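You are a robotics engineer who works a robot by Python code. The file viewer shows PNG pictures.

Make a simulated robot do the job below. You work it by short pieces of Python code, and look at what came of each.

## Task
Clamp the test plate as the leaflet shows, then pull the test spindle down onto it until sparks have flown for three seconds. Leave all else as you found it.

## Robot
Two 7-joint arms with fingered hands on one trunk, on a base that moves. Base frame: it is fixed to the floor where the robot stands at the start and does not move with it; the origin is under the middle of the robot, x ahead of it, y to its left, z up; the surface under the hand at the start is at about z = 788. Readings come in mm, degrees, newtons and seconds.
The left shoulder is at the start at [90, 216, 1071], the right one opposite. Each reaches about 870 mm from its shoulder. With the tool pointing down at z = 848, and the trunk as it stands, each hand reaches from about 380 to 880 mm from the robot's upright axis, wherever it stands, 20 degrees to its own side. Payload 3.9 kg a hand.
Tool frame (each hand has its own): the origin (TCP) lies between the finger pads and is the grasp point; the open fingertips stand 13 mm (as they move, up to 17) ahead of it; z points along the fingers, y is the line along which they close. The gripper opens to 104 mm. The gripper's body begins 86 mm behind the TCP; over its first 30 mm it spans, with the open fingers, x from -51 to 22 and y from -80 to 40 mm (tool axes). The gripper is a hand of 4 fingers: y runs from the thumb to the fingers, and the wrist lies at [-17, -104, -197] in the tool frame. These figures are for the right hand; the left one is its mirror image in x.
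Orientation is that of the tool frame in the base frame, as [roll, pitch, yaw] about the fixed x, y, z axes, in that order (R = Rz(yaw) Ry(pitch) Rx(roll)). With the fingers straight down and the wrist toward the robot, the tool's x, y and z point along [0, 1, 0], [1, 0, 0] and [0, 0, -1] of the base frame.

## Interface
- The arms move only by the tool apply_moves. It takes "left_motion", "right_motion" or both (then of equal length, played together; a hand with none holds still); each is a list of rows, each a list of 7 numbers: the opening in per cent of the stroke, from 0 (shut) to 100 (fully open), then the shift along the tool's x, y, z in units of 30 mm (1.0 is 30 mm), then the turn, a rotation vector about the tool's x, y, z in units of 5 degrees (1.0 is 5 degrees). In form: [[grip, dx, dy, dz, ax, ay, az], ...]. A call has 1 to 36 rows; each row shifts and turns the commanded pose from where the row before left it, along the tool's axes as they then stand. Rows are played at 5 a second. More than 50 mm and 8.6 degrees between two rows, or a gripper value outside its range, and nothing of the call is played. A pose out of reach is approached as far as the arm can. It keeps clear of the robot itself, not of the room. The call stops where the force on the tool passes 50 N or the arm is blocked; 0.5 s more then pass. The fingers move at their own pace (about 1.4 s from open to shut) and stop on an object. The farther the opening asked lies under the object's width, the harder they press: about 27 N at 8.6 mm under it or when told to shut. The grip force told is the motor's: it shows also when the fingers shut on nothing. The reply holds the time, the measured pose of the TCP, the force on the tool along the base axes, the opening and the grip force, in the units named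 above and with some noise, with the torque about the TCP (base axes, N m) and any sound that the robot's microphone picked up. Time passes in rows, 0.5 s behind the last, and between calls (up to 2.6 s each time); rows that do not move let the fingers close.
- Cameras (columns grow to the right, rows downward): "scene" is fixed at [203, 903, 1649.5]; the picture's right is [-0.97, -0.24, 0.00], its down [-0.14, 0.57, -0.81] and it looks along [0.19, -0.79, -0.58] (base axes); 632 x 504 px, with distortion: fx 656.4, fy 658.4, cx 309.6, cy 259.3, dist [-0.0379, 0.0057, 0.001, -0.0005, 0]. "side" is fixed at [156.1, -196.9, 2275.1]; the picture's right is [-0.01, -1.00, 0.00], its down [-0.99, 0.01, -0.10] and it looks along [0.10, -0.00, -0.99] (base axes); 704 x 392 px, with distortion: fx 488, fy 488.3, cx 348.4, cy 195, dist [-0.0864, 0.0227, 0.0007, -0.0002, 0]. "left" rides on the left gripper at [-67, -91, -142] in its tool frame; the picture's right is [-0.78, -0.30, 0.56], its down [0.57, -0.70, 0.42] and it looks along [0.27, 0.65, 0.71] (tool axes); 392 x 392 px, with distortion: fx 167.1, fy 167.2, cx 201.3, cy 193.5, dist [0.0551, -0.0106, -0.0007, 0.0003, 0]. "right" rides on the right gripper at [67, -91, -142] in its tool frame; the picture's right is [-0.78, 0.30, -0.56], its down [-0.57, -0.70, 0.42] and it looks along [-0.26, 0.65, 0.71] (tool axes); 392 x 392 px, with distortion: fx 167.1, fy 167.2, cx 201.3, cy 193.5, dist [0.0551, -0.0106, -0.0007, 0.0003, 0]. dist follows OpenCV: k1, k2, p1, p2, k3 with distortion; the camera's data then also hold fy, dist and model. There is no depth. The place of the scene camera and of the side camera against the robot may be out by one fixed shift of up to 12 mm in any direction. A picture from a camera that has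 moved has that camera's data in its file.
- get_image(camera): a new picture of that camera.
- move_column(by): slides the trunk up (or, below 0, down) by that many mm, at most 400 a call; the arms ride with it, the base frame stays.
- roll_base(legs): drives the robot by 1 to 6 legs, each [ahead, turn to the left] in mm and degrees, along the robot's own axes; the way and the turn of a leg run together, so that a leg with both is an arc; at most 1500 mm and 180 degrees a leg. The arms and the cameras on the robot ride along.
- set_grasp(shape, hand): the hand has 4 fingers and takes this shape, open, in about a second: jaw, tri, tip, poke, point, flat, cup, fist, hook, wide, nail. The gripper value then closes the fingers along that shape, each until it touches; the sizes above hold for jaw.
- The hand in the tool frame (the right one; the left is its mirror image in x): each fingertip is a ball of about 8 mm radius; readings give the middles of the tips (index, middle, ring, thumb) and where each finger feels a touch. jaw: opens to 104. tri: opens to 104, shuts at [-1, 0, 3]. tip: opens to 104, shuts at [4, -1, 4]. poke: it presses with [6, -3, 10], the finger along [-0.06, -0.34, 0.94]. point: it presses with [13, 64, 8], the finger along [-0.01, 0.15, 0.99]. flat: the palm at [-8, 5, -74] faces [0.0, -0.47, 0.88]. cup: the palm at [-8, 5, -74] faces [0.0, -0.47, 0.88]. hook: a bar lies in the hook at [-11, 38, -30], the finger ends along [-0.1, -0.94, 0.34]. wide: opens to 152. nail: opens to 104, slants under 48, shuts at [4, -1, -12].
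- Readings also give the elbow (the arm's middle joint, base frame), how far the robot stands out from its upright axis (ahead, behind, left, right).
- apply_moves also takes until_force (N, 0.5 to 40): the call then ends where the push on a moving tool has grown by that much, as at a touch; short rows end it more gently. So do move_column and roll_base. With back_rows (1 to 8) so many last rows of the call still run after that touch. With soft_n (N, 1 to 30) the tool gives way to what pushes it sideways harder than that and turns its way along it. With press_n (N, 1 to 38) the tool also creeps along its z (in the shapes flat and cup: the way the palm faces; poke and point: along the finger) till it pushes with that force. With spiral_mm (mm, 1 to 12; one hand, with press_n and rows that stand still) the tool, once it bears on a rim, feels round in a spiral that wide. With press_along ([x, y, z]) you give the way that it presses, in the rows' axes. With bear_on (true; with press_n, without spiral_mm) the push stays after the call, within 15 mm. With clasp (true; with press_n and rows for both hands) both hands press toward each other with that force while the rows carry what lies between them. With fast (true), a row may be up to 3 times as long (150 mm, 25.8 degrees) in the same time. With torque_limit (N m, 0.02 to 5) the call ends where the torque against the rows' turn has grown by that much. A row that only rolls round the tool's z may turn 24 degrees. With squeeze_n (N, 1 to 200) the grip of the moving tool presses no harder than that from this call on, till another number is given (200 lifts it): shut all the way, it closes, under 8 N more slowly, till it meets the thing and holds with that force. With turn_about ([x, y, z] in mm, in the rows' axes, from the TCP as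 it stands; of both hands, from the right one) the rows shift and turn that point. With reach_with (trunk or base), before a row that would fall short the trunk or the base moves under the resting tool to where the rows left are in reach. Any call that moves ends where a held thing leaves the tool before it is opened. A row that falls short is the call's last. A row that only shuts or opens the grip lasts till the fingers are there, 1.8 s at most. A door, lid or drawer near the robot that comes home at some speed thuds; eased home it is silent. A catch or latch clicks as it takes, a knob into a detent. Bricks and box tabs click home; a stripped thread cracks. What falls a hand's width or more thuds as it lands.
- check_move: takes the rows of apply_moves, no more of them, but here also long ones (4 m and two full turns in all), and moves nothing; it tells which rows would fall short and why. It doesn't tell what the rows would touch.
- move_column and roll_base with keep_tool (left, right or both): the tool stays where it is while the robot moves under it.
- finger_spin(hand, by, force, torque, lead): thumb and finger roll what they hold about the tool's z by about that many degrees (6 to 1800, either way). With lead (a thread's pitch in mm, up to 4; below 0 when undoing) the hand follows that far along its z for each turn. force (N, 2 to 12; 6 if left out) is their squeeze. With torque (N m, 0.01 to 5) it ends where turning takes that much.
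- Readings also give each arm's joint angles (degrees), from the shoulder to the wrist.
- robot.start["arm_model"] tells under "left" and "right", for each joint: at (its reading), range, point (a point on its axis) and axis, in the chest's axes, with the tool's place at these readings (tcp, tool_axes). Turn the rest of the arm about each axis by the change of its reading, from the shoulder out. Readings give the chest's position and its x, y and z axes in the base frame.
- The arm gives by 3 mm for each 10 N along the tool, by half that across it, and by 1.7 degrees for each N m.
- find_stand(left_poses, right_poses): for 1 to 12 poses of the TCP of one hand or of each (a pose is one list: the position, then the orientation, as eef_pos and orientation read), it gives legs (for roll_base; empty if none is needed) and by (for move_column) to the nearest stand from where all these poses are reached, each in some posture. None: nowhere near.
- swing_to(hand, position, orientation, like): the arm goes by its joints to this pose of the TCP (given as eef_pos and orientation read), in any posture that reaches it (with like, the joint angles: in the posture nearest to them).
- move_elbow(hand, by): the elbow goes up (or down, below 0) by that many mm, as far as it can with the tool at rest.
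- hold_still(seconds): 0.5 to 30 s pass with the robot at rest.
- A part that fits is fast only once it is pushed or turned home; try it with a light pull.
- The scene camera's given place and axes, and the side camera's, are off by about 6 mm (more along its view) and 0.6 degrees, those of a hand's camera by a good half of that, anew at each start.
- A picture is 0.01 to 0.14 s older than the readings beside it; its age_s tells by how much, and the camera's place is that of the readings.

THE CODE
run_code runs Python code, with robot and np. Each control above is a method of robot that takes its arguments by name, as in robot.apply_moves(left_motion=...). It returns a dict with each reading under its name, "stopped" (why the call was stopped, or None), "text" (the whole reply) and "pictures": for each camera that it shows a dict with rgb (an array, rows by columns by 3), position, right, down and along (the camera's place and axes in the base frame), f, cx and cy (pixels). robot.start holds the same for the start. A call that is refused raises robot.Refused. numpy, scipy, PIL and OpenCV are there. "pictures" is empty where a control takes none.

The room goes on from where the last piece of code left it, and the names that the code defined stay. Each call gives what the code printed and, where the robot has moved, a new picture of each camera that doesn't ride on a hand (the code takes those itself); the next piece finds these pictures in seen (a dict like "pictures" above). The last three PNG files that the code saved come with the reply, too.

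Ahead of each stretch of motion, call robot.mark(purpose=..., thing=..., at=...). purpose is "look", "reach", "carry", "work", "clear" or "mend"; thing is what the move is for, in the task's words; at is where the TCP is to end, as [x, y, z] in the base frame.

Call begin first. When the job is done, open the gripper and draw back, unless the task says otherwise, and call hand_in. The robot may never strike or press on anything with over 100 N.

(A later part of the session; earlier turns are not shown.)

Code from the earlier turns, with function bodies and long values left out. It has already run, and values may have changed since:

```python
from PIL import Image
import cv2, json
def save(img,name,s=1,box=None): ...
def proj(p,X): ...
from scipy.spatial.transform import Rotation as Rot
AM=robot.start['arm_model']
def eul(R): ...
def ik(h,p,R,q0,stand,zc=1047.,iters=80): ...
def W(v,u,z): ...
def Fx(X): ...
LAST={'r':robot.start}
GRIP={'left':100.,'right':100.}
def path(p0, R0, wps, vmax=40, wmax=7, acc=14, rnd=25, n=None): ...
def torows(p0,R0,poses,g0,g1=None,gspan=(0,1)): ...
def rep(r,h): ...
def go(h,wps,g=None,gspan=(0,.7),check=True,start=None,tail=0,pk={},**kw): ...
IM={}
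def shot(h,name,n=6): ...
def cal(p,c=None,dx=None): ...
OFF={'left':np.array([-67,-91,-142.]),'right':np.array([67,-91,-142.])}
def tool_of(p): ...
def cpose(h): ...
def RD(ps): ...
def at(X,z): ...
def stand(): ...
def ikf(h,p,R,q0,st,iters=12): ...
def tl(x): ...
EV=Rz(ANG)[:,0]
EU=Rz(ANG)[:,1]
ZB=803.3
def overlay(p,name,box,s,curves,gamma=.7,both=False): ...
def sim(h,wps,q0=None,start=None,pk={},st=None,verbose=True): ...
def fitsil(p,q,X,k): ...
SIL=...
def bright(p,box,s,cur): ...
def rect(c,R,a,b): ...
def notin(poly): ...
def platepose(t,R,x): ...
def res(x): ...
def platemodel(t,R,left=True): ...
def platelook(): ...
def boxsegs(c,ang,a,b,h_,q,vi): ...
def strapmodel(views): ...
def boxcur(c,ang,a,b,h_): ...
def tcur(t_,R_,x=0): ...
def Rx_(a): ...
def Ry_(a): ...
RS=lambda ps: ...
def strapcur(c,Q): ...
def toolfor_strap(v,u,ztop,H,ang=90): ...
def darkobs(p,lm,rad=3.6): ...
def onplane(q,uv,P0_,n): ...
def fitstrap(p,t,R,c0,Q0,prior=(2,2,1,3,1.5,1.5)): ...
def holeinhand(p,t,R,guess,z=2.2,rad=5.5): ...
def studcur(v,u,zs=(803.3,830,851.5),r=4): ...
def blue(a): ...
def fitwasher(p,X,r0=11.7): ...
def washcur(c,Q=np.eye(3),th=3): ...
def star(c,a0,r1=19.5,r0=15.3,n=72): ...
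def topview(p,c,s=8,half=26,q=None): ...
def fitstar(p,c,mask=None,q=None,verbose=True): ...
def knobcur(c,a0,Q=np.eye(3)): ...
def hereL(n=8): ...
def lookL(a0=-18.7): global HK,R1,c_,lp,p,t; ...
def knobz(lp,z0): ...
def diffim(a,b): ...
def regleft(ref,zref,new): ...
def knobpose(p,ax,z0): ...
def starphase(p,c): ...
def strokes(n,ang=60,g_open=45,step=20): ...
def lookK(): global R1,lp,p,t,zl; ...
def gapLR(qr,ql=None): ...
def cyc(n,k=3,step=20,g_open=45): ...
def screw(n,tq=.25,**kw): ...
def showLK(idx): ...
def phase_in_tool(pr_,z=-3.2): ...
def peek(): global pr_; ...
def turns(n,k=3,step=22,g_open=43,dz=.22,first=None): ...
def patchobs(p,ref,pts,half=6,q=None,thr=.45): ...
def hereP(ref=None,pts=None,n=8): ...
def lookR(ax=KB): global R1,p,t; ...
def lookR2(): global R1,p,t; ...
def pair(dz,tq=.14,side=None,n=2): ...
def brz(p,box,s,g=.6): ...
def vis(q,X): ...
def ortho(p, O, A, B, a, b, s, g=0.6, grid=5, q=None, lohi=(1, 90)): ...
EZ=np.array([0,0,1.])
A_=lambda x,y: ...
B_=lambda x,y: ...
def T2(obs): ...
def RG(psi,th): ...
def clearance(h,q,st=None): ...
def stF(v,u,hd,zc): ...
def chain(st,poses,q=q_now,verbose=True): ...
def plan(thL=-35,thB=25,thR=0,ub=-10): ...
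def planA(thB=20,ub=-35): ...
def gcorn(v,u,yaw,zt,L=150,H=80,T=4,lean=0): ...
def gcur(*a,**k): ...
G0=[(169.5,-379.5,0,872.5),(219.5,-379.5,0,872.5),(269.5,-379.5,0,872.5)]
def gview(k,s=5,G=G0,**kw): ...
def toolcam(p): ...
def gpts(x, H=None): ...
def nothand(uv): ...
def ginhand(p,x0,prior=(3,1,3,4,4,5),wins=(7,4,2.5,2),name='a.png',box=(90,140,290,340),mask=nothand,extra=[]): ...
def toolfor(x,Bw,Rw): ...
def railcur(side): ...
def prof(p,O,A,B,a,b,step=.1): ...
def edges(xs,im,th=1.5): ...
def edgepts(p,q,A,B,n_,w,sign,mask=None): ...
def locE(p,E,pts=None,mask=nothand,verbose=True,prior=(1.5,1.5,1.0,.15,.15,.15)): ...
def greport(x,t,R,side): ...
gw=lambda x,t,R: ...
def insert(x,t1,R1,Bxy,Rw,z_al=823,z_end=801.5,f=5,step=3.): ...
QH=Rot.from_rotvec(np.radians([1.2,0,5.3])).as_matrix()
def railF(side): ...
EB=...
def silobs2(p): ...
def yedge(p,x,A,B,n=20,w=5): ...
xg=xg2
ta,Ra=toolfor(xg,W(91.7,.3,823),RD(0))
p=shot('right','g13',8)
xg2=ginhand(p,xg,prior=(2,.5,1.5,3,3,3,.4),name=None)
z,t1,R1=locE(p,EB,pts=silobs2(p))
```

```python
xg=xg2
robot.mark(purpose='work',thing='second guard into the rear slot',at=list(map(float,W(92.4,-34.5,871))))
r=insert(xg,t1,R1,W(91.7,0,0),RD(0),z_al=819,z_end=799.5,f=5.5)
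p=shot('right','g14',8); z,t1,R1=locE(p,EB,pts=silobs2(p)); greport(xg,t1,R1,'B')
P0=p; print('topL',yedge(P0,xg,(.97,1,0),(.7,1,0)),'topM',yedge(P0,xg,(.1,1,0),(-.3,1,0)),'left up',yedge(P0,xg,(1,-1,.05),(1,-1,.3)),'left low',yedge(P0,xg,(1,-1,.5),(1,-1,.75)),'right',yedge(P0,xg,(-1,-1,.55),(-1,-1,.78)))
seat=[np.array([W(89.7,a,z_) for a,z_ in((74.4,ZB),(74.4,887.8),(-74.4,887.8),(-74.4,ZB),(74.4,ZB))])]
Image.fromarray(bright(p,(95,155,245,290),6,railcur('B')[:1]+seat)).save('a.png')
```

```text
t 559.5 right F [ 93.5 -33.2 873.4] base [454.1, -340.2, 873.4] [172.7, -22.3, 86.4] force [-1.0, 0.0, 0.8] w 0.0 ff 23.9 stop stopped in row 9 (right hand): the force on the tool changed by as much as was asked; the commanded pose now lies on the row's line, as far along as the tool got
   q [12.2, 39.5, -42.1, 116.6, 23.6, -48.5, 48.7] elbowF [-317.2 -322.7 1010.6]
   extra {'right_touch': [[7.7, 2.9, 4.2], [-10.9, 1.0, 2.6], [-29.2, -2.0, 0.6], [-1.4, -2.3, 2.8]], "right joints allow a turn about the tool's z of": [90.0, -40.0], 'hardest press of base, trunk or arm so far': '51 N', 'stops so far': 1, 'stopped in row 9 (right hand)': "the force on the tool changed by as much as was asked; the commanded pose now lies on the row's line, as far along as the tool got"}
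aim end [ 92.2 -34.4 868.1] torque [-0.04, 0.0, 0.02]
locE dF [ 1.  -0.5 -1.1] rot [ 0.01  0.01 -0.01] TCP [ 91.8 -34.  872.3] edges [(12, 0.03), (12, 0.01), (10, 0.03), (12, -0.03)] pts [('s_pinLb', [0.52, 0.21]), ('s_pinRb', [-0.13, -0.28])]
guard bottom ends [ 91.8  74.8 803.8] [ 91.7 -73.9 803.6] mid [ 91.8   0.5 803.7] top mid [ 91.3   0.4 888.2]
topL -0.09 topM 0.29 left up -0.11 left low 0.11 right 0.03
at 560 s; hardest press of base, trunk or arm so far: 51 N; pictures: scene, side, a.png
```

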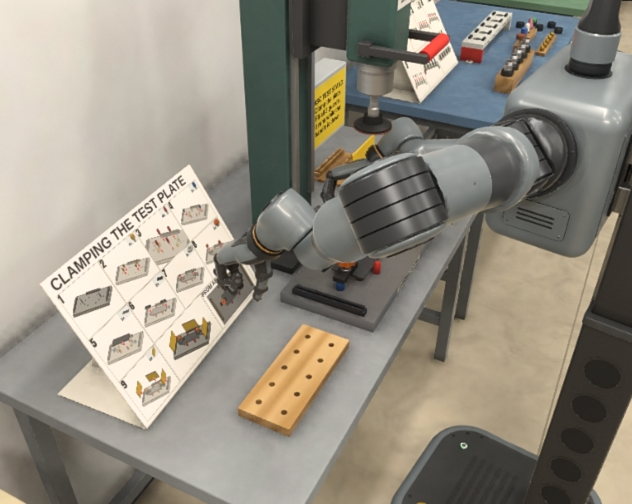

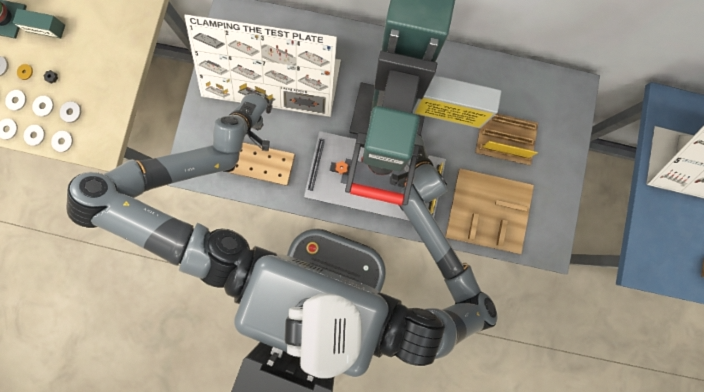

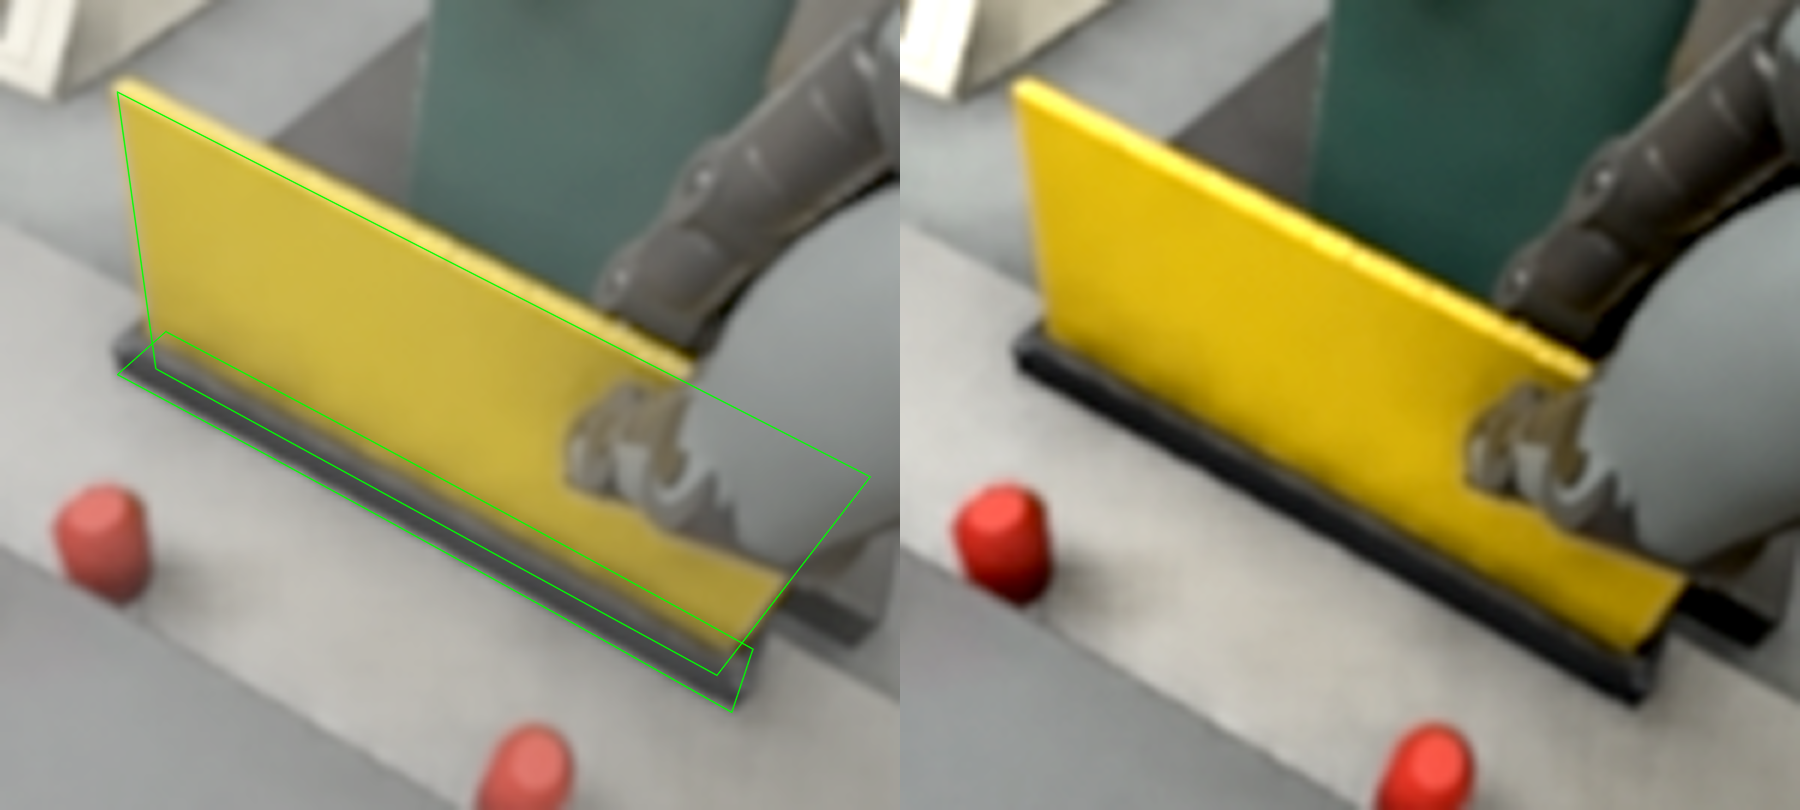

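```python
s1,z1=stand(); print(s1,z1)
def stD(D,dh=0,dz=0):
    hd=s1[2]+dh/2; return ((s1[0]-D*np.cos(np.radians(hd)),s1[1]-D*np.sin(np.radians(hd)),s1[2]+dh),z1+dz)
qR=np.array(LAST['r']['right_joint angles']); qL=np.array(LAST['r']['left_joint angles']); tL,RL=cpose('left'); print(Fx(tL),qL)
th3=-32; R3_=RG(0,th3)@QH.T; pk3=W(170.2,-381,845.5)
w3=[(W(91,-62,888),R1),(W(86,-105,928),R1),(W(88,-250,935),RG(3,0)),(at(pk3,915),R3_),(pk3,R3_)]
q3=sim('right',w3,q0=qR,start=(t1,R1),pk=dict(rnd=[10,25,50,20]))
q3u=sim('right',[(at(pk3,885),R3_),(W(165,-381,905),R3_)],q0=q3,start=(pk3,R3_))
RLft=RG(90,th3)@QH.T
for D in (190,220,250):
    st=stD(D); sh=np.r_[np.array(st[0][:2])-s1[:2],0]; print('D',D,Fx(np.r_[st[0][:2],0]),Fx(W(165,-381,905)+sh))
    wl=[(W(-60,-290,975),RG(25,th3)),(W(-50,-100,975),RG(75,th3)),(W(-45,110,950),RLft),(W(0,185,888),RLft),(W(0,185,861),RLft)]
    sim('right',wl,q0=q3u,start=(W(165,-381,905)+sh,R3_),st=st)
    for al in (10,25):
      for yw in (0,-15):
        RH=RD(yw)@Rx_(-(90-al)); g=W(-100,-5,1287); print('  pitch',al,'yaw',yw)
        q=sim('left',[(W(-220,200,1200),RD(yw)@Rx_(-50)),(g-RH[:,2]*70,RH),(g,RH)],q0=qL,start=(tL+sh,RL),st=st)
        q=sim('left',[(g-EZ*295,RH)],q0=q,start=(g,RH),st=st)
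```

```text
(np.float64(-16.7), np.float64(-108.5), np.float64(-21.09386683733215)) 1237.9
[ 82.2 353.8 928.1] [ 43.9 107.7 -83.3 135.6  22.  -34.9  86.9]
clear (54, 'sign') at [ 152.1 -352.2  919.4] end (55, 'sign') ikerr 0.0 min|q6| 48 maxdq 7 margin 19 [ 27.4  55.2 -48.1  88.5  13.2 -54.1  29.9]
clear (54, 'sign') at [ 170.2 -381.   853.5] end (57, 'sign') ikerr 0.0 min|q6| 55 maxdq 3 margin 46 [ 28.3  61.1 -44.8  97.5  19.3 -60.1  27.5]
D 190 [-606.7  107.2    0. ] [ -23.3 -355.9  905. ]
clear (19, 'disc') at [-16.6 157.3 910.9] end (52, 'disc') ikerr 0.0 min|q6| 36 maxdq 8 margin 20 [ 56.7  19.5 -72.6  81.3  54.5 -36.3 -40. ]
  pitch 10 yaw 0
clear (74, 'handle') at [-100.   -5. 1287.] end (74, 'handle') ikerr 577.4 min|q6| 35 maxdq 115 margin 1 [  82.8   34.2  -86.3  119.3  -33.3 -112.9   92.3]
clear (75, 'handle') at [-100.    -5.  1279.9] end (212, 'disc') ikerr 0.0 min|q6| 109 maxdq 5 margin 2 [  50.2   19.4  -99.7   84.3  -60.4 -109.3  114.2]
  pitch 10 yaw -15
clear (65, 'handle') at [-100.   -5. 1287.] end (65, 'handle') ikerr 533.3 min|q6| 31 maxdq 99 margin 1 [ 110.2   46.9 -112.1  130.3  -18.3 -105.7  124. ]
clear (67, 'handle') at [-100.    -5.  1279.9] end (208, 'disc') ikerr 0.8 min|q6| 106 maxdq 6 margin 1 [  68.5   24.2 -120.2   92.9  -47.3 -111.5  131.9]
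  pitch 25 yaw 0
clear (77, 'handle') at [-100.   -5. 1287.] end (77, 'handle') ikerr 607.4 min|q6| 35 maxdq 90 margin 1 [ 135.6   37.7 -115.8  132.5   29.9 -106.8  136.7]
clear (77, 'handle') at [-100.    -5.  1279.9] end (96, 'handle') ikerr 10.5 min|q6| 108 maxdq 6 margin 1 [ 112.5   -4.6 -140.3  110.    37.5 -114.   171. ]
  pitch 25 yaw -15
clear (63, 'handle') at [-155.9   13.6 1311. ] end (67, 'handle') ikerr 615.5 min|q6| 31 maxdq 79 margin 1 [ 141.4   46.3 -127.5  138.2   12.7  -90.8  142.5]
clear (67, 'handle') at [-100.    -5.  1279.9] end (146, 'handle') ikerr 0.0 min|q6| 92 maxdq 6 margin 1 [  93.3   18.2 -135.8  109.6  -11.3 -113.6  149.8]
D 220 [-636.5  111.2    0. ] [ -53.1 -351.9  905. ]
clear (19, 'disc') at [-16.6 157.3 910.9] end (52, 'disc') ikerr 0.0 min|q6| 35 maxdq 9 margin 26 [ 59.7  16.7 -71.7  73.3  62.4 -35.2 -47.6]
  pitch 10 yaw 0
clear (74, 'handle') at [-100.   -5. 1287.] end (74, 'handle') ikerr 542.5 min|q6| 35 maxdq 100 margin 1 [ 140.1   26.  -129.9  125.1   25.1 -111.4  149.1]
clear (75, 'handle') at [-100.    -5.  1279.9] end (133, 'handle') ikerr 56.5 min|q6| 112 maxdq 8 margin 1 [ 106.   -12.6 -146.    95.8   38.1 -114.   171. ]
  pitch 10 yaw -15
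clear (65, 'handle') at [-100.   -5. 1287.] end (65, 'handle') ikerr 520.2 min|q6| 34 maxdq 66 margin 1 [ 114.1   46.4 -116.3  126.   -15.8 -101.8  129.4]
clear (67, 'handle') at [-100.    -5.  1279.9] end (208, 'disc') ikerr 0.0 min|q6| 102 maxdq 6 margin 3 [  72.7   22.8 -123.1   89.6  -41.2 -110.1  137.2]
  pitch 25 yaw 0
clear (77, 'handle') at [-100.   -5. 1287.] end (77, 'handle') ikerr 570.7 min|q6| 35 maxdq 86 margin 1 [ 130.6   38.8 -115.2  127.5   24.6 -104.3  132.9]
clear (77, 'handle') at [-100.    -5.  1279.9] end (117, 'handle') ikerr 12.8 min|q6| 105 maxdq 5 margin 1 [ 103.6    4.  -137.8  104.2   22.7 -114.   161.3]
  pitch 25 yaw -15
clear (67, 'handle') at [-100.   -5. 1287.] end (67, 'handle') ikerr 638.4 min|q6| 34 maxdq 96 margin 1 [ 139.9   45.8 -129.   133.1   10.6  -86.8  142.8]
clear (67, 'handle') at [-100.    -5.  1279.9] end (167, 'handle') ikerr 0.0 min|q6| 88 maxdq 6 margin 7 [  92.2   20.4 -134.4  105.3  -13.5 -108.2  148.8]
D 250 [-666.2  115.2    0. ] [ -82.8 -348.   905. ]
clear (19, 'disc') at [-16.6 157.3 910.9] end (54, 'disc') ikerr 0.0 min|q6| 35 maxdq 10 margin 33 [ 62.7  12.6 -69.9  63.3  71.2 -35.  -57.4]
  pitch 10 yaw 0
clear (74, 'handle') at [-100.   -5. 1287.] end (74, 'handle') ikerr 533.3 min|q6| 35 maxdq 92 margin 1 [ 133.2   28.8 -128.2  119.3   17.3 -109.4  143.4]
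clear (75, 'handle') at [-100.    -5.  1279.9] end (152, 'handle') ikerr 42.0 min|q6| 110 maxdq 7 margin 1 [ 101.9   -8.2 -146.    89.9   30.2 -114.   169. ]
  pitch 10 yaw -15
clear (65, 'handle') at [-100.   -5. 1287.] end (65, 'handle') ikerr 493.1 min|q6| 35 maxdq 83 margin 1 [ 80.9  46.9 -86.  117.6 -35.  -87.6 107. ]
clear (67, 'handle') at [-100.    -5.  1279.9] end (208, 'disc') ikerr 0.0 min|q6| 88 maxdq 5 margin 21 [  56.4   27.7 -101.8   82.8  -61.   -93.3  129.8]
  pitch 25 yaw 0
clear (77, 'handle') at [-100.   -5. 1287.] end (77, 'handle') ikerr 583.0 min|q6| 35 maxdq 89 margin 1 [ 132.1   37.6 -118.9  122.8   24.5  -98.9  134.4]
clear (77, 'handle') at [-100.    -5.  1279.9] end (157, 'handle') ikerr 0.0 min|q6| 100 maxdq 5 margin 2 [  94.4   11.4 -132.2   97.5    8.  -112.9  150.1]
  pitch 25 yaw -15
clear (67, 'handle') at [-100.   -5. 1287.] end (67, 'handle') ikerr 653.1 min|q6| 35 maxdq 89 margin 1 [ 113.    52.5 -107.6  126.3   -1.9  -86.7  122.7]
clear (67, 'handle') at [-100.    -5.  1279.9] end (190, 'disc') ikerr 0.0 min|q6| 87 maxdq 5 margin 16 [  78.9   28.7 -120.8   98.5  -29.1  -98.   136.7]
at 560 s; hardest press of base, trunk or arm so far: 51 N; pictures: none, as the robot has not moved
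```

```python
def stroke(h,st,al,yw,seeds):
    RH=RD(yw)@Rx_(-(90-al)); g=W(-100,5 if h=='right' else -5,1287); rg=np.array(AM[h]['range']); out=[]
    for s_ in seeds:
        q,e,mg,_=ik(h,g-EZ*150,RH,s_,st[0],st[1],40)
        if e>2: continue
        M=mg; qs=[q]
        for sg in (1,-1):
            qq=q.copy()
            for d in (30,60,90,120,150):
                qq,e=ikf(h,g-EZ*(150-sg*d),RH,qq,st,6); M=min(M,np.minimum(qq-rg[:,0],rg[:,1]-qq).min()-(100 if e>2 else 0),abs(qq[5])-5)
            qs.append(qq)
        out.append((round(M),np.round(qs[1]),np.round(qs[2])))
    return max(out,key=lambda o:o[0]) if out else (-99,0,0)
sR=[[20,30,-40,110,30,-60,30],[0,20,-20,110,-30,-50,60],[40,50,-50,110,60,-60,0]]; sL=[[30,30,-60,110,-20,-70,90],[44,80,-80,130,20,-40,87],[20,20,-40,110,-60,-60,100]]
res=[]
for h,seeds in (('right',sR),('left',sL)):
  for D in (200,250,300,350,400):
    for dz in (0,120):
      for al in (15,30):
        for yw in ((0,15,30) if h=='right' else (0,-15,-30)):
            o=stroke(h,stD(D,0,dz),al,yw,seeds); res.append((o[0],h,D,dz,al,yw,o[1],o[2]))
for h in ('right','left'):
  for D in (200,250,300,350,400):
    for o in sorted([x for x in res if x[1]==h and x[2]==D],key=lambda x:-x[0])[:3]: print(o)
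```

```text
(21, 'right', 200, 120, 15, 0, array([  1.,  18., -38., 123., -81., -35.,  82.]), array([   7.,   25.,  -53.,   76., -117.,  -62.,  143.]))
(13, 'right', 200, 120, 30, 0, array([  1.,   6., -40., 131., -50., -45.,  42.]), array([  -3.,   23.,  -43.,   89., -111.,  -41.,  129.]))
(12, 'right', 200, 0, 15, 0, array([ 13.,   3., -36., 132., -52., -44.,  41.]), array([  -1.,   27.,  -43.,  101., -113.,  -46.,  128.]))
(26, 'right', 250, 120, 15, 0, array([  8.,  16., -34., 115., -79., -32.,  84.]), array([  13.,   22.,  -52.,   68., -116.,  -60.,  146.]))
(21, 'right', 250, 120, 30, 0, array([ 12.,  12., -36., 123., -45., -47.,  50.]), array([   5.,   22.,  -44.,   82., -106.,  -41.,  130.]))
(20, 'right', 250, 0, 15, 0, array([ 22.,  10., -32., 124., -49., -44.,  51.]), array([   7.,   26.,  -42.,   93., -110.,  -46.,  129.]))
(24, 'right', 300, 0, 15, 0, array([ 28.,  12., -29., 114., -48., -41.,  56.]), array([  14.,   24.,  -41.,   84., -109.,  -44.,  133.]))
(24, 'right', 300, 0, 30, 0, array([ 38.,  17., -30., 119., -24., -62.,  45.]), array([  8.,  16., -34.,  94., -86., -29., 102.]))
(23, 'right', 300, 120, 30, 0, array([ 19.,  13., -33., 114., -42., -45.,  53.]), array([  13.,   20.,  -43.,   73., -106.,  -39.,  134.]))
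(22, 'right', 350, 0, 15, 0, array([ 34.,  12., -26., 104., -49., -36.,  62.]), array([  22.,   22.,  -41.,   74., -109.,  -44.,  138.]))
(21, 'right', 350, 0, 30, 0, array([ 43.,  19., -29., 109., -22., -57.,  49.]), array([ 15.,  14., -32.,  84., -88., -27., 107.]))
(21, 'right', 350, 120, 30, 0, array([ 26.,  13., -31., 104., -40., -41.,  57.]), array([  21.,   18.,  -43.,   62., -106.,  -38.,  139.]))
(19, 'right', 400, 0, 15, 0, array([ 40.,  12., -23.,  92., -52., -31.,  68.]), array([  31.,   20.,  -42.,   62., -109.,  -44.,  144.]))
(19, 'right', 400, 0, 30, 0, array([ 48.,  19., -29.,  98., -21., -50.,  52.]), array([ 24.,  14., -30.,  72., -91., -25., 115.]))
(18, 'right', 400, 120, 30, 0, array([ 33.,  12., -28.,  93., -40., -36.,  60.]), array([  31.,   15.,  -44.,   49., -108.,  -38.,  147.]))
(30, 'left', 200, 0, 15, 0, array([ 39.,   7., -52., 113., -66., -79.,  60.]), array([ 23.,  16., -70.,  84., -87., -83., 106.]))
(30, 'left', 200, 120, 30, 0, array([ 28.,   7., -57., 112., -63., -82.,  64.]), array([ 19.,  12., -71.,  73., -79., -79., 113.]))
(29, 'left', 200, 120, 15, 0, array([ 27.,  12., -59., 107., -79., -75.,  78.]), array([ 21.,   7., -71.,  57., -94., -86., 126.]))
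(34, 'left', 250, 0, 15, 0, array([ 45.,  11., -50., 106., -60., -77.,  66.]), array([ 30.,  15., -69.,  77., -82., -81., 110.]))
(33, 'left', 250, 120, 15, -15, array([ 33.,  26., -57., 108., -67., -61.,  91.]), array([ 28.,  15., -74.,  58., -94., -74., 139.]))
(33, 'left', 250, 120, 30, 0, array([ 35.,  10., -54., 106., -56., -80.,  69.]), array([ 26.,  10., -71.,  65., -74., -76., 117.]))
(39, 'left', 300, 0, 15, -15, array([ 42.,  16., -42., 105., -52., -54.,  71.]), array([ 29.,  20., -60.,  76., -92., -59., 125.]))
(38, 'left', 300, 120, 30, -15, array([ 33.,  16., -46., 106., -46., -57.,  68.]), array([ 27.,  15., -62.,  64., -86., -53., 128.]))
(36, 'left', 300, 0, 15, 0, array([ 51.,  14., -50.,  98., -56., -74.,  73.]), array([ 36.,  13., -69.,  68., -78., -78., 115.]))
(42, 'left', 350, 0, 30, -15, array([ 59.,  26., -48., 102., -22., -65.,  70.]), array([ 39.,  23., -65.,  77., -63., -54., 112.]))
(41, 'left', 350, 0, 15, -15, array([ 53.,  25., -49.,  96., -47., -56.,  85.]), array([ 41.,  20., -68.,  65., -83., -62., 131.]))
(37, 'left', 350, 120, 30, -15, array([ 45.,  24., -52.,  97., -40., -57.,  81.]), array([ 38.,  14., -70.,  52., -78., -55., 135.]))
(46, 'left', 400, 0, 30, -15, array([ 70.,  33., -58.,  92., -17., -60.,  83.]), array([ 51.,  23., -74.,  66., -55., -54., 122.]))
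(37, 'left', 400, 0, 30, 0, array([ 74.,  24., -60.,  84., -20., -77.,  83.]), array([ 56.,  14., -80.,  60., -42., -72., 117.]))
(33, 'left', 400, 0, 15, -15, array([ 57.,  24., -48.,  85., -49., -50.,  91.]), array([ 47.,  16., -67.,  51., -84., -59., 139.]))
at 560 s; hardest press of base, trunk or arm so far: 51 N; pictures: none, as the robot has not moved
```

```python
for D in (250,280,310):
    st=stD(D); sh=np.r_[np.array(st[0][:2])-s1[:2],0]; print('D',D,Fx(np.r_[st[0][:2],0]),Fx(W(165,-381,905)+sh))
    wl=[(W(-125,-200,930),RG(45,th3)),(W(-120,20,925),RLft),(W(-70,175,905),RLft),(W(0,185,888),RLft),(W(0,185,861),RLft)]
    q=sim('right',wl,q0=q3u,start=(W(165,-381,905)+sh,R3_),st=st)
    for al in (20,30):
        RH=RD(0)@Rx_(-(90-al)); g=W(-100,5,1287); print('  pitch',al)
        q2=sim('right',[(W(-25,185,905),RLft),(W(-130,140,1000),RG(55,-20)@Rx_(-20)),(W(-170,30,1180),RD(5)@Rx_(-(80-al))),(g-RH[:,2]*70,RH),(g,RH)],q0=q,start=(W(0,185,861),RLft),st=st)
        q2=sim('right',[(g-EZ*295,RH)],q0=q2,start=(g,RH),st=st)
```

```text
D 250 [-666.2  115.2    0. ] [ -82.8 -348.   905. ]
clear (39, 'disc') at [-10.3 183.5 887.5] end (53, 'disc') ikerr 0.0 min|q6| 32 maxdq 12 margin 22 [ 65.4  13.8 -74.4  63.6  74.6 -32.3 -55.8]
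  pitch 20
clear (43, 'disc') at [-14.6 185.  886.6] end (77, 'handle') ikerr 0.0 min|q6| 33 maxdq 13 margin 6 [ 25.1  10.2 -32.4 125.6 -41.1 -51.5  44.4]
clear (77, 'handle') at [-100.     5.  1279.9] end (201, 'disc') ikerr 0.0 min|q6| 26 maxdq 14 margin 19 [   2.3   21.3  -37.    97.2 -107.6  -36.5  122.3]
  pitch 30
clear (43, 'disc') at [-14.3 185.  886.2] end (76, 'handle') ikerr 0.0 min|q6| 33 maxdq 13 margin 4 [ 34.4  16.6 -33.3 128.1 -27.  -68.7  43.2]
clear (76, 'handle') at [-100.     5.  1279.9] end (188, 'disc') ikerr 0.0 min|q6| 34 maxdq 9 margin 16 [  2.3  21.1 -39.3 103.  -83.4 -34.6  98.6]
D 280 [-695.9  119.1    0. ] [-112.5 -344.   905. ]
clear (40, 'disc') at [-10.3 183.5 887.5] end (56, 'disc') ikerr 0.0 min|q6| 34 maxdq 15 margin 28 [ 68.2   7.5 -70.8  49.6  85.1 -34.1 -69.7]
  pitch 20
clear (44, 'disc') at [-14.6 185.  886.6] end (77, 'handle') ikerr 0.0 min|q6| 33 maxdq 16 margin 11 [ 28.7  12.5 -30.7 120.2 -39.6 -49.6  48.2]
clear (77, 'handle') at [-100.     5.  1279.9] end (201, 'disc') ikerr 0.0 min|q6| 26 maxdq 14 margin 24 [   7.1   20.5  -36.3   92.2 -106.6  -35.9  123.9]
  pitch 30
clear (44, 'disc') at [-14.3 185.  886.2] end (76, 'handle') ikerr 0.0 min|q6| 33 maxdq 16 margin 9 [ 37.7  20.3 -32.8 123.  -24.4 -65.8  47.5]
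clear (76, 'handle') at [-100.     5.  1279.9] end (188, 'disc') ikerr 0.0 min|q6| 35 maxdq 9 margin 21 [  7.7  21.3 -39.2  98.1 -81.1 -34.6 100.1]
D 310 [-725.7  123.1    0. ] [-142.3 -340.   905. ]
clear (43, 'disc') at [-10.3 183.5 887.5] end (67, 'disc') ikerr 14.4 min|q6| 35 maxdq 21 margin 17 [ 72.3  -5.7 -57.1  23.4  90.8 -39.8 -91.1]
  pitch 20
clear (46, 'disc') at [-14.6 185.  886.6] end (77, 'handle') ikerr 0.0 min|q6| 34 maxdq 22 margin 16 [ 30.7   9.5 -27.5 114.4 -38.9 -45.3  47.1]
clear (77, 'handle') at [-100.     5.  1279.9] end (201, 'disc') ikerr 0.0 min|q6| 20 maxdq 17 margin 27 [  10.4   17.6  -33.    86.9 -110.   -33.   127.4]
  pitch 30
clear (46, 'disc') at [-14.3 185.  886.2] end (76, 'handle') ikerr 0.0 min|q6| 34 maxdq 22 margin 14 [ 39.3  18.6 -30.7 117.2 -23.5 -61.7  46.9]
clear (76, 'handle') at [-100.     5.  1279.9] end (188, 'disc') ikerr 0.0 min|q6| 30 maxdq 10 margin 27 [  9.9  16.9 -34.8  92.4 -83.7 -29.9 101.2]
at 560 s; hardest press of base, trunk or arm so far: 51 N; pictures: none, as the robot has not moved
```

```python
robot.mark(purpose='clear',thing='second guard',at=list(map(float,W(86,-105,928))))
r=robot.apply_moves(right_motion=[[13,0,0,0,0,0,0]]); GRIP['right']=13; rep(r,'right'); print(r['right_fingertips'])
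pre=at(pk3,897)
w3=[(W(90.5,-64,886),R1),(W(87,-105,926),R1),(W(88,-250,938),RG(3,0)),(at(pk3,925),R3_),(pre,R3_)]
pk=dict(vmax=36,acc=8,rnd=[10,25,50,20])
poses=path(t1,R1,w3,**pk); print([tuple(np.round(Fx(a)).astype(int).tolist()) for a,b in poses])
robot.mark(purpose='reach',thing='last guard in the rack',at=list(map(float,pk3)))
r=go('right',w3,start=(t1,R1),pk=pk,g=24,gspan=(.4,.7),tail=1)
p=shot('right','g15',6); overlay(p,'a.png',(0,0,392,392),3,gcur(*G0[0],H=85),1); print(Fx(tool_of(p)[0]))
```

```text
t 560.9 right F [ 93.5 -33.  873.2] base [454.1, -340.0, 873.2] [172.6, -22.4, 86.4] force [0.3, -0.6, -0.7] w 11.9 ff 0.1 stop None
   q [12.2, 39.5, -42.1, 116.6, 23.6, -48.4, 48.7] elbowF [-317.2 -322.7 1010.6]
   extra {'left_mean force': [-0.15, 0.02, -0.2], 'right_mean force': [-0.17, -0.12, 0.23], "right joints allow a turn about the tool's z of": [90.0, -40.0], 'hardest press of base, trunk or arm so far': '51 N', 'stops so far': 1}
[[7.8, 14.4, 4.4], [-10.9, 13.9, 4.0], [-31.4, 14.1, -0.6], [0.1, -15.9, 3.6]]
[(92, -38, 874), (91, -50, 880), (90, -68, 890), (88, -88, 910), (87, -119, 927), (87, -154, 930), (88, -190, 933), (88, -225, 936), (96, -259, 936), (112, -289, 934), (130, -317, 931), (148, -345, 929), (162, -368, 926), (170, -380, 915), (170, -381, 902), (170, -381, 897)]
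t 564.8 right F [ 173.  -381.4  898.9] base [450.1, -697.3, 898.9] [-178.0, 31.7, 82.8] force [0.3, -0.8, 0.7] w 22.3 ff 0.1 stop None
   q [29.3, 59.5, -45.4, 95.0, 18.9, -59.0, 27.0] elbowF [-270.1 -390.7 1111.9]
   extra {"right joints allow a turn about the tool's z of": [140.0, -110.0], 'hardest press of base, trunk or arm so far': '51 N', 'stops so far': 1}
[ 172.5 -381.3  897.5]
at 565 s; hardest press of base, trunk or arm so far: 51 N; pictures: scene, side, a.png
```

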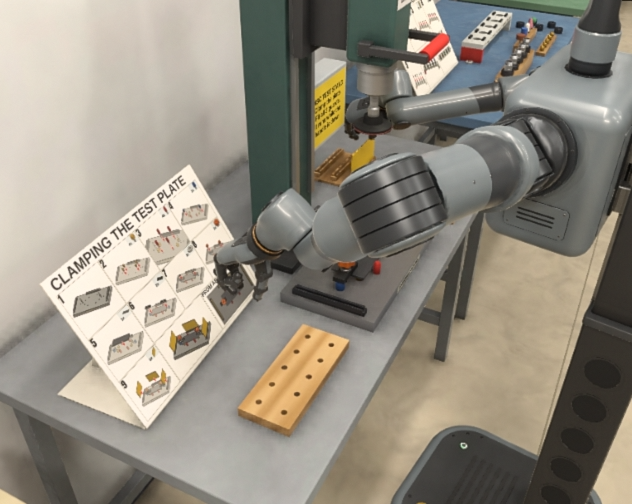

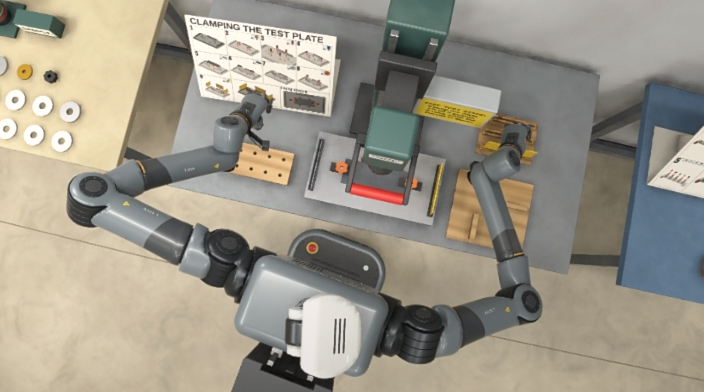

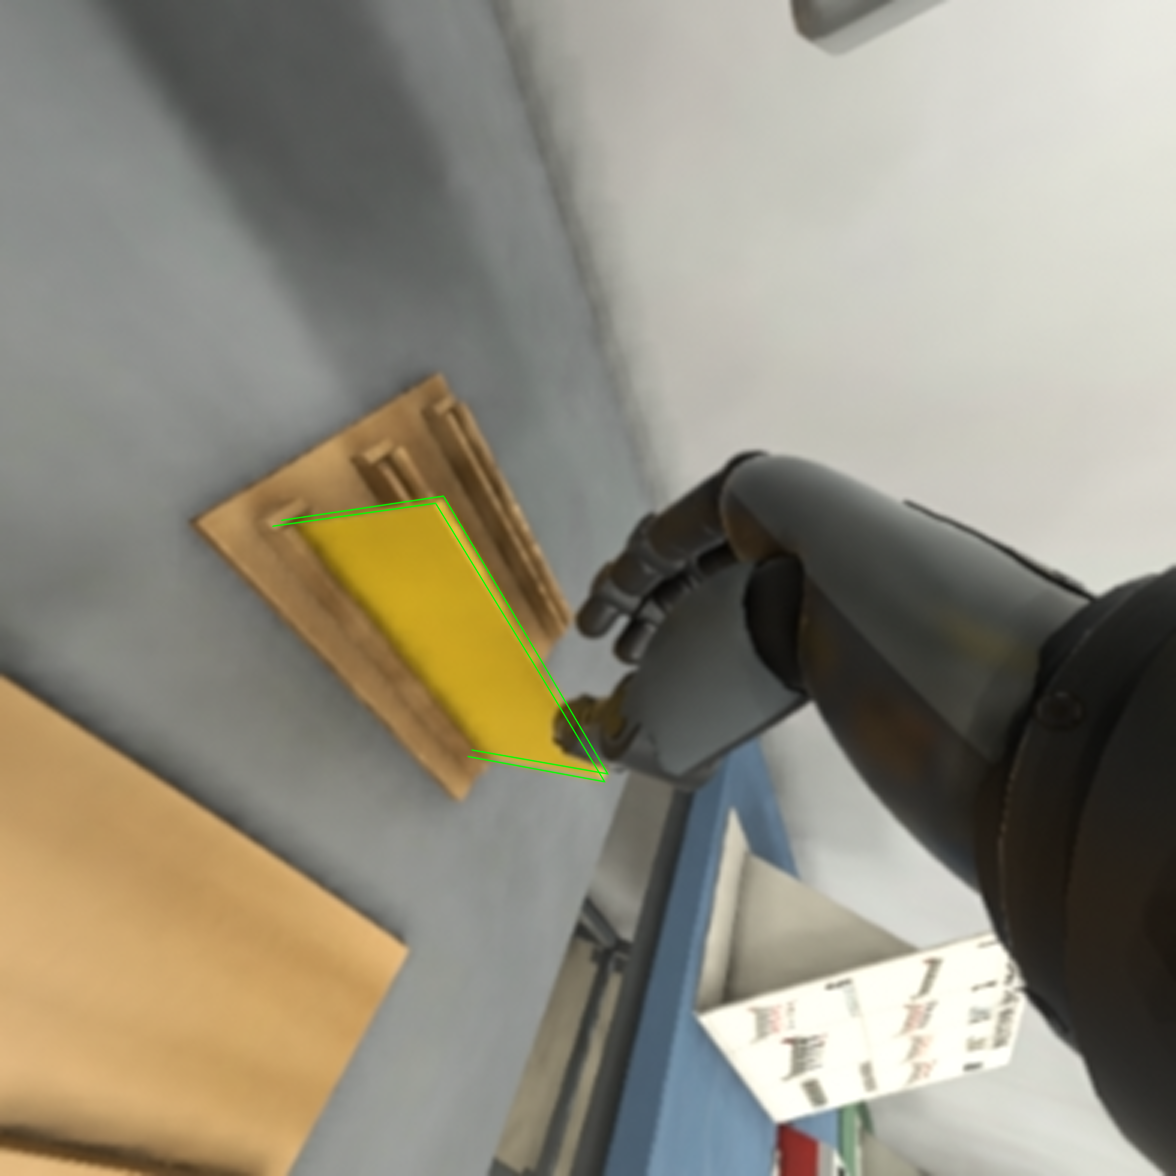

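```python
p=shot('right','g16',6); t1,R1=tool_of(p); print(Fx(t1),eul(R1),GRIP,LAST['r']['t'],LAST['r']['right_gripper_width'],Fx(pk3),eul(R3_))
overlay(p,'a.png',(40,100,280,300),4,gcur(*G0[0],H=85),1)
```

```text
[ 172.5 -381.3  897.5] [-178.    31.9   82.8] {'left': 27.0, 'right': 24.0} 564.8 22.3 [ 170.2 -381.   845.5] [-177.9   31.9   82.7]
at 565 s; hardest press of base, trunk or arm so far: 51 N; pictures: a.png
```

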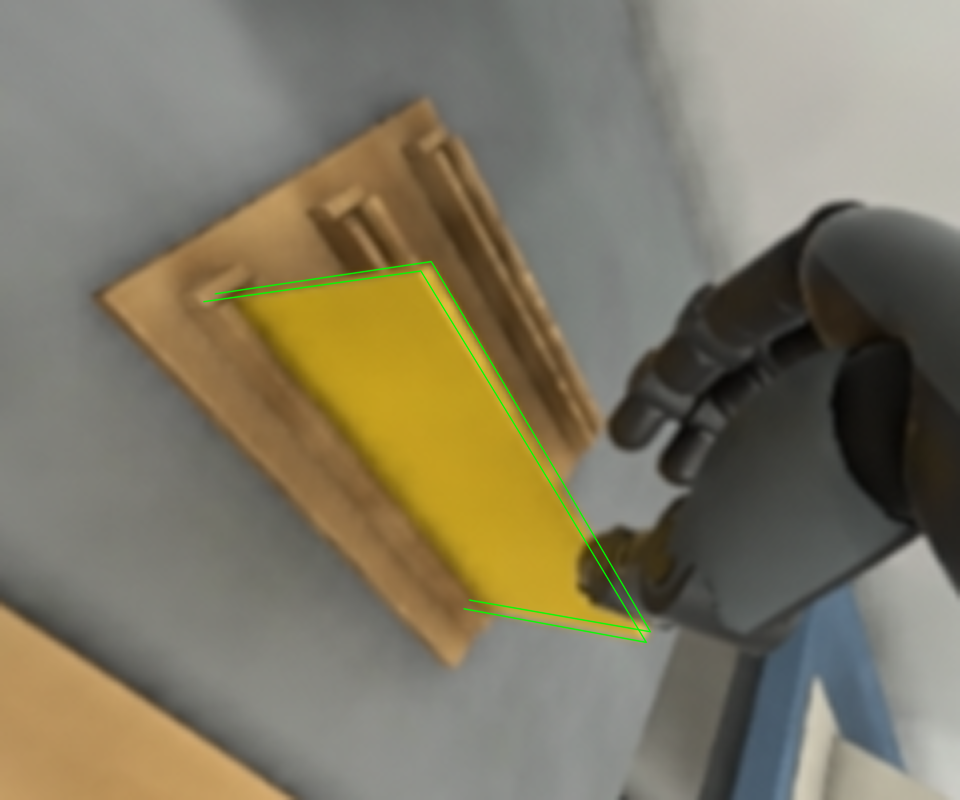

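```python
t0_=(t1+np.array(LAST['r']['right_eef_pos']))/2
robot.mark(purpose='reach',thing='last guard in the rack',at=list(map(float,pk3)))
r=go('right',[(pk3,R3_)],start=(t0_,R1),pk=dict(vmax=10,acc=5),until_force=5)
if not r['stopped']:
    r=robot.apply_moves(right_motion=[[0,0,0,0,0,0,0]],squeeze_n=22); GRIP['right']=0; rep(r,'right'); print(r['right_fingertips'],r['right_wrist_torque'])
p=shot('right','g17',6); t1,R1=tool_of(p); print(Fx(t1)); overlay(p,'a.png',(60,100,290,320),4,gcur(*G0[0],H=85),1)
```

```text
t 567.5 right F [ 170.  -379.9  845.7] base [447.5, -695.1, 845.7] [-178.0, 31.8, 82.8] force [-0.6, 0.7, 0.0] w 22.3 ff 0.1 stop None
   q [26.9, 54.9, -47.6, 88.7, 12.9, -54.1, 29.6] elbowF [-269.3 -378.2 1087.5]
   extra {"right joints allow a turn about the tool's z of": [120.0, -100.0], 'hardest press of base, trunk or arm so far': '51 N', 'stops so far': 1}
t 568.8 right F [ 170.4 -379.7  846.1] base [448.0, -695.1, 846.1] [-178.1, 31.7, 82.8] force [1.5, 0.2, 0.8] w 0.1 ff 21.6 stop None
   q [26.9, 55.0, -47.5, 88.7, 12.9, -54.1, 29.7] elbowF [-269.3 -378.2 1087.5]
   extra {'left_mean force': [0.15, 0.36, 0.02], 'right_mean force': [0.17, 0.19, 0.2], 'right_touch': [[8.4, 0.9, 5.5], None, None, [-0.6, -5.2, 3.3]], "right joints allow a turn about the tool's z of": [120.0, -100.0], 'hardest press of base, trunk or arm so far': '51 N', 'stops so far': 1}
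[[7.2, 6.0, 4.9], [-10.5, 6.7, 3.6], [-29.9, 3.0, 1.3], [0.4, -11.2, 3.9]] [0.01, -0.06, -0.05]
[ 170.4 -380.2  844.7]
at 569 s; hardest press of base, trunk or arm so far: 51 N; pictures: scene, side, a.png
```

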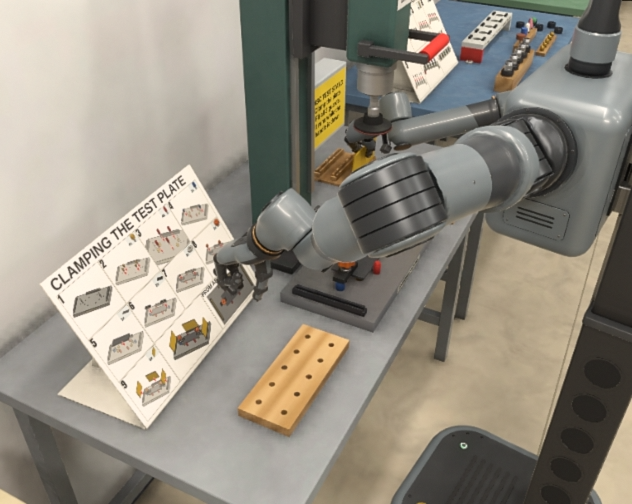

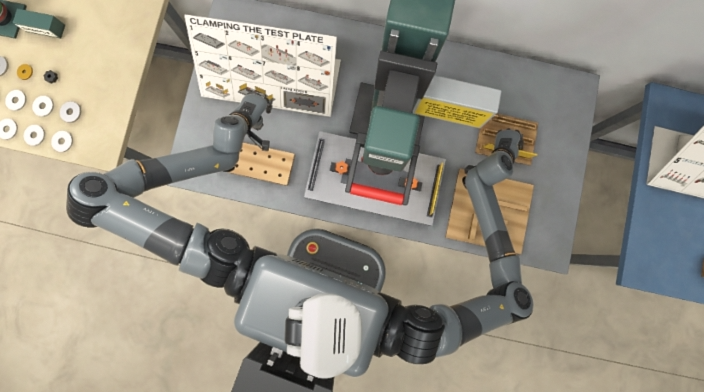

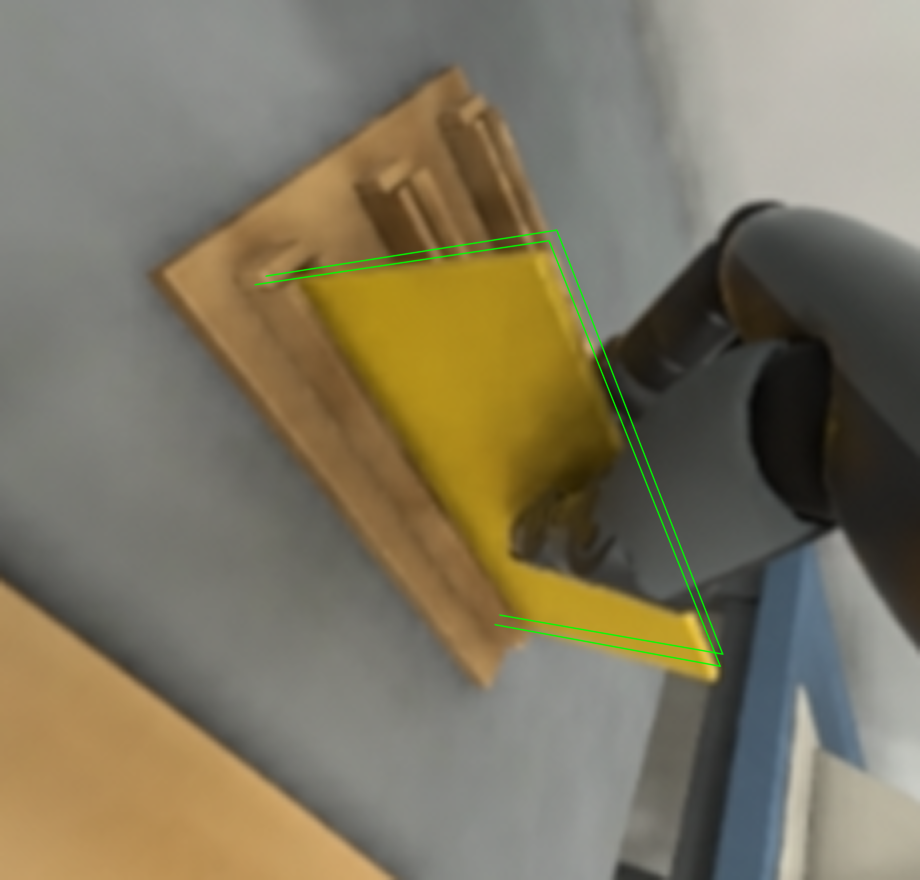

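```python
robot.mark(purpose='carry',thing='third guard, to the left slot',at=list(map(float,W(0,185,861))))
tq,Rq=t1.copy(),R1.copy()
rows=torows(t1,R1,[(t1+EZ*d,R1) for d in (4,9,14,19,24,30,36,42)],0,None,(0,1))
r=robot.apply_moves(right_motion=rows,until_force=8); rep(r,'right'); print(r['right_fingertips'])
p=shot('right','g18',8); t1,R1=tool_of(p); print(Fx(t1))
x0=np.r_[Rq.T@(W(167,-380.3,872.3)-tq),np.degrees(Rot.from_matrix(Rq.T@RD(0)).as_rotvec()),84.5]; print(x0)
xg=ginhand(p,x0,prior=(2,2,2,4,3,4,.4),box=(90,130,270,300))
Q=Rot.from_rotvec(np.radians(xg[3:6])).as_matrix(); print('guard mid-plane y at the pinch',xg[1]-(Q[0,1]*(0-xg[0])+Q[2,1]*(3.5-xg[2]))/Q[1,1])
```

```text
t 571.0 right F [ 169.3 -380.4  885.6] base [446.7, -695.5, 885.6] [-178.0, 31.7, 82.8] force [0.1, 0.4, -0.1] w 0.1 ff 22.4 stop None
   q [27.8, 58.3, -45.1, 94.3, 17.2, -58.3, 27.3] elbowF [-271.3 -387.7 1105.1]
   extra {'right_touch': [[8.0, 0.4, 5.1], [-11.3, -2.0, 2.9], [-28.5, -3.7, 1.1], [-0.6, -5.9, 3.0]], "right joints allow a turn about the tool's z of": [140.0, -110.0], 'hardest press of base, trunk or arm so far': '51 N', 'stops so far': 1}
[[6.8, 5.4, 5.4], [-11.1, 3.8, 2.9], [-29.5, 2.0, 0.0], [-1.1, -10.3, 3.3]]
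[ 167.8 -380.5  884.7]
[-14.3  -4.1 -23.5  -0.2  31.8   5.5  84.5]
fit [-14.03  -5.84 -22.71  -3.73  31.57   5.26  84.75] sd [0.19 0.56 0.54 0.3  0.23 0.21 0.62] [(0, 0, 6, 0.06), (1, 0, 16, 0.01), (2, 0, 40, -0.01), (3, 0, 16, -0.04)]
guard mid-plane y at the pinch -3.3876259096116277
at 571 s; hardest press of base, trunk or arm so far: 51 N; pictures: scene, side, a.png
```

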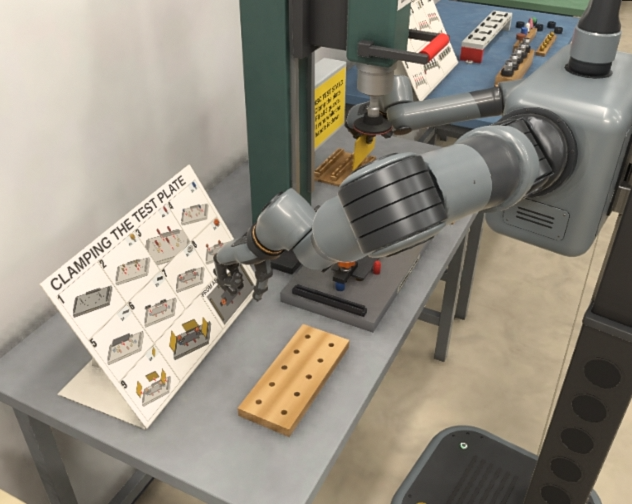

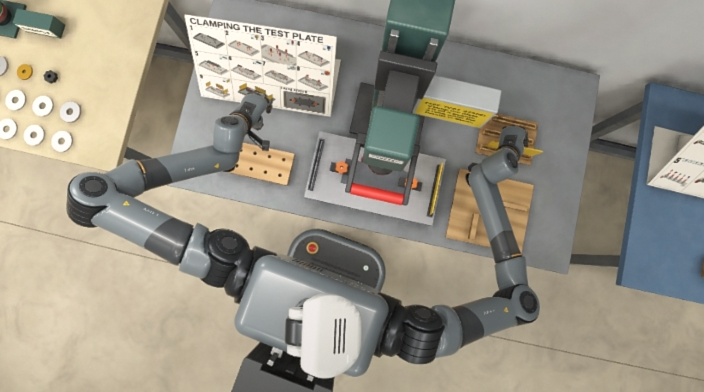

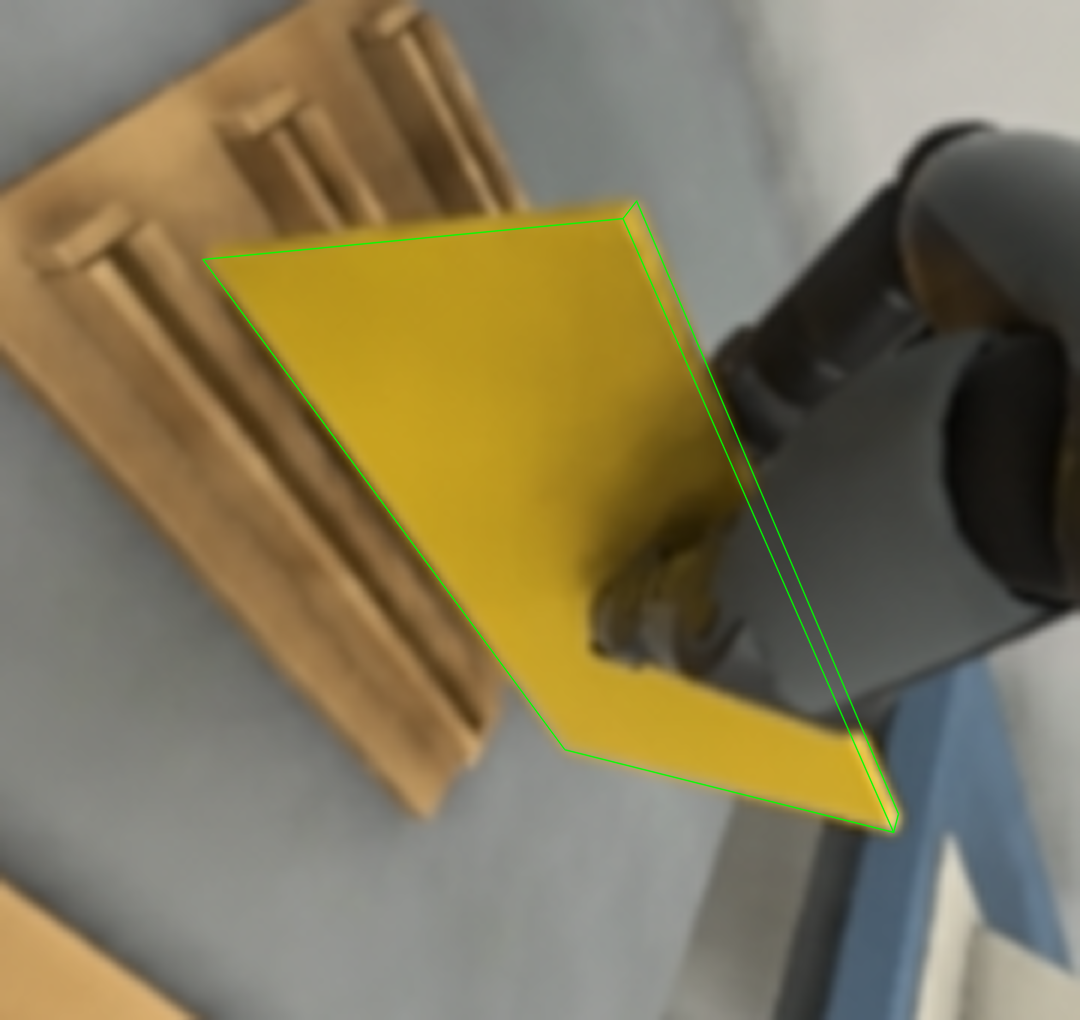

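```python
print(Fx(t1+R1@gpts(xg)(1,0,1)),Fx(t1+R1@gpts(xg)(-1,0,1)),Fx(t1+R1@OFF['right']))
robot.mark(purpose='carry',thing='third guard, to the left slot',at=list(map(float,t1+W(-272.5,36.5,0)-W(0,0,0))))
r=robot.roll_base(legs=[[-275,0]]); rep(r,'right'); print(r['robot x, y, heading'],Fx(r['left_eef_pos']))
p=shot('right','g19',8); t1,R1=tool_of(p); print(Fx(t1)); xg2=ginhand(p,xg,prior=(2,1,2,4,3,4,.4),box=(0,40,300,340),name=None); save(p,'a.png',3)
```

```text
[ 166.1 -306.7  826.9] [ 169.  -455.3  827.1] [  67.9 -257.3  972.9]
t 572.8 right F [-112.8 -344.5  889.6] base [180.8, -594.7, 889.6] [-178.3, 31.8, 82.7] force [-1.2, 1.0, -1.6] w 0.1 ff 21.8 stop None
   q [27.8, 58.4, -45.1, 94.3, 17.1, -58.2, 27.3] elbowF [-551.4 -351.3 1106.5]
   extra {'right_touch': [[7.3, -0.1, 5.7], [-11.9, -1.3, 2.8], [-29.5, -4.3, 1.0], [-1.5, -5.1, 3.1]], 'hardest press of base, trunk or arm so far': '51 N', 'stops so far': 1}
[-280.0, -8.9, -21.3] [-197.5  389.6  930.3]
[-114.9 -344.1  888.4]
fit [-14.48  -4.84 -22.15  -3.2   31.69   5.34  84.92] sd [0.22 0.72 0.65 0.37 0.27 0.21 0.5 ] [(0, 0, 6, 0.02), (1, 0, 16, 0.03), (2, 0, 40, -0.03), (3, 0, 16, -0.12)]
at 573 s; hardest press of base, trunk or arm so far: 51 N; pictures: scene, side, a.png
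```

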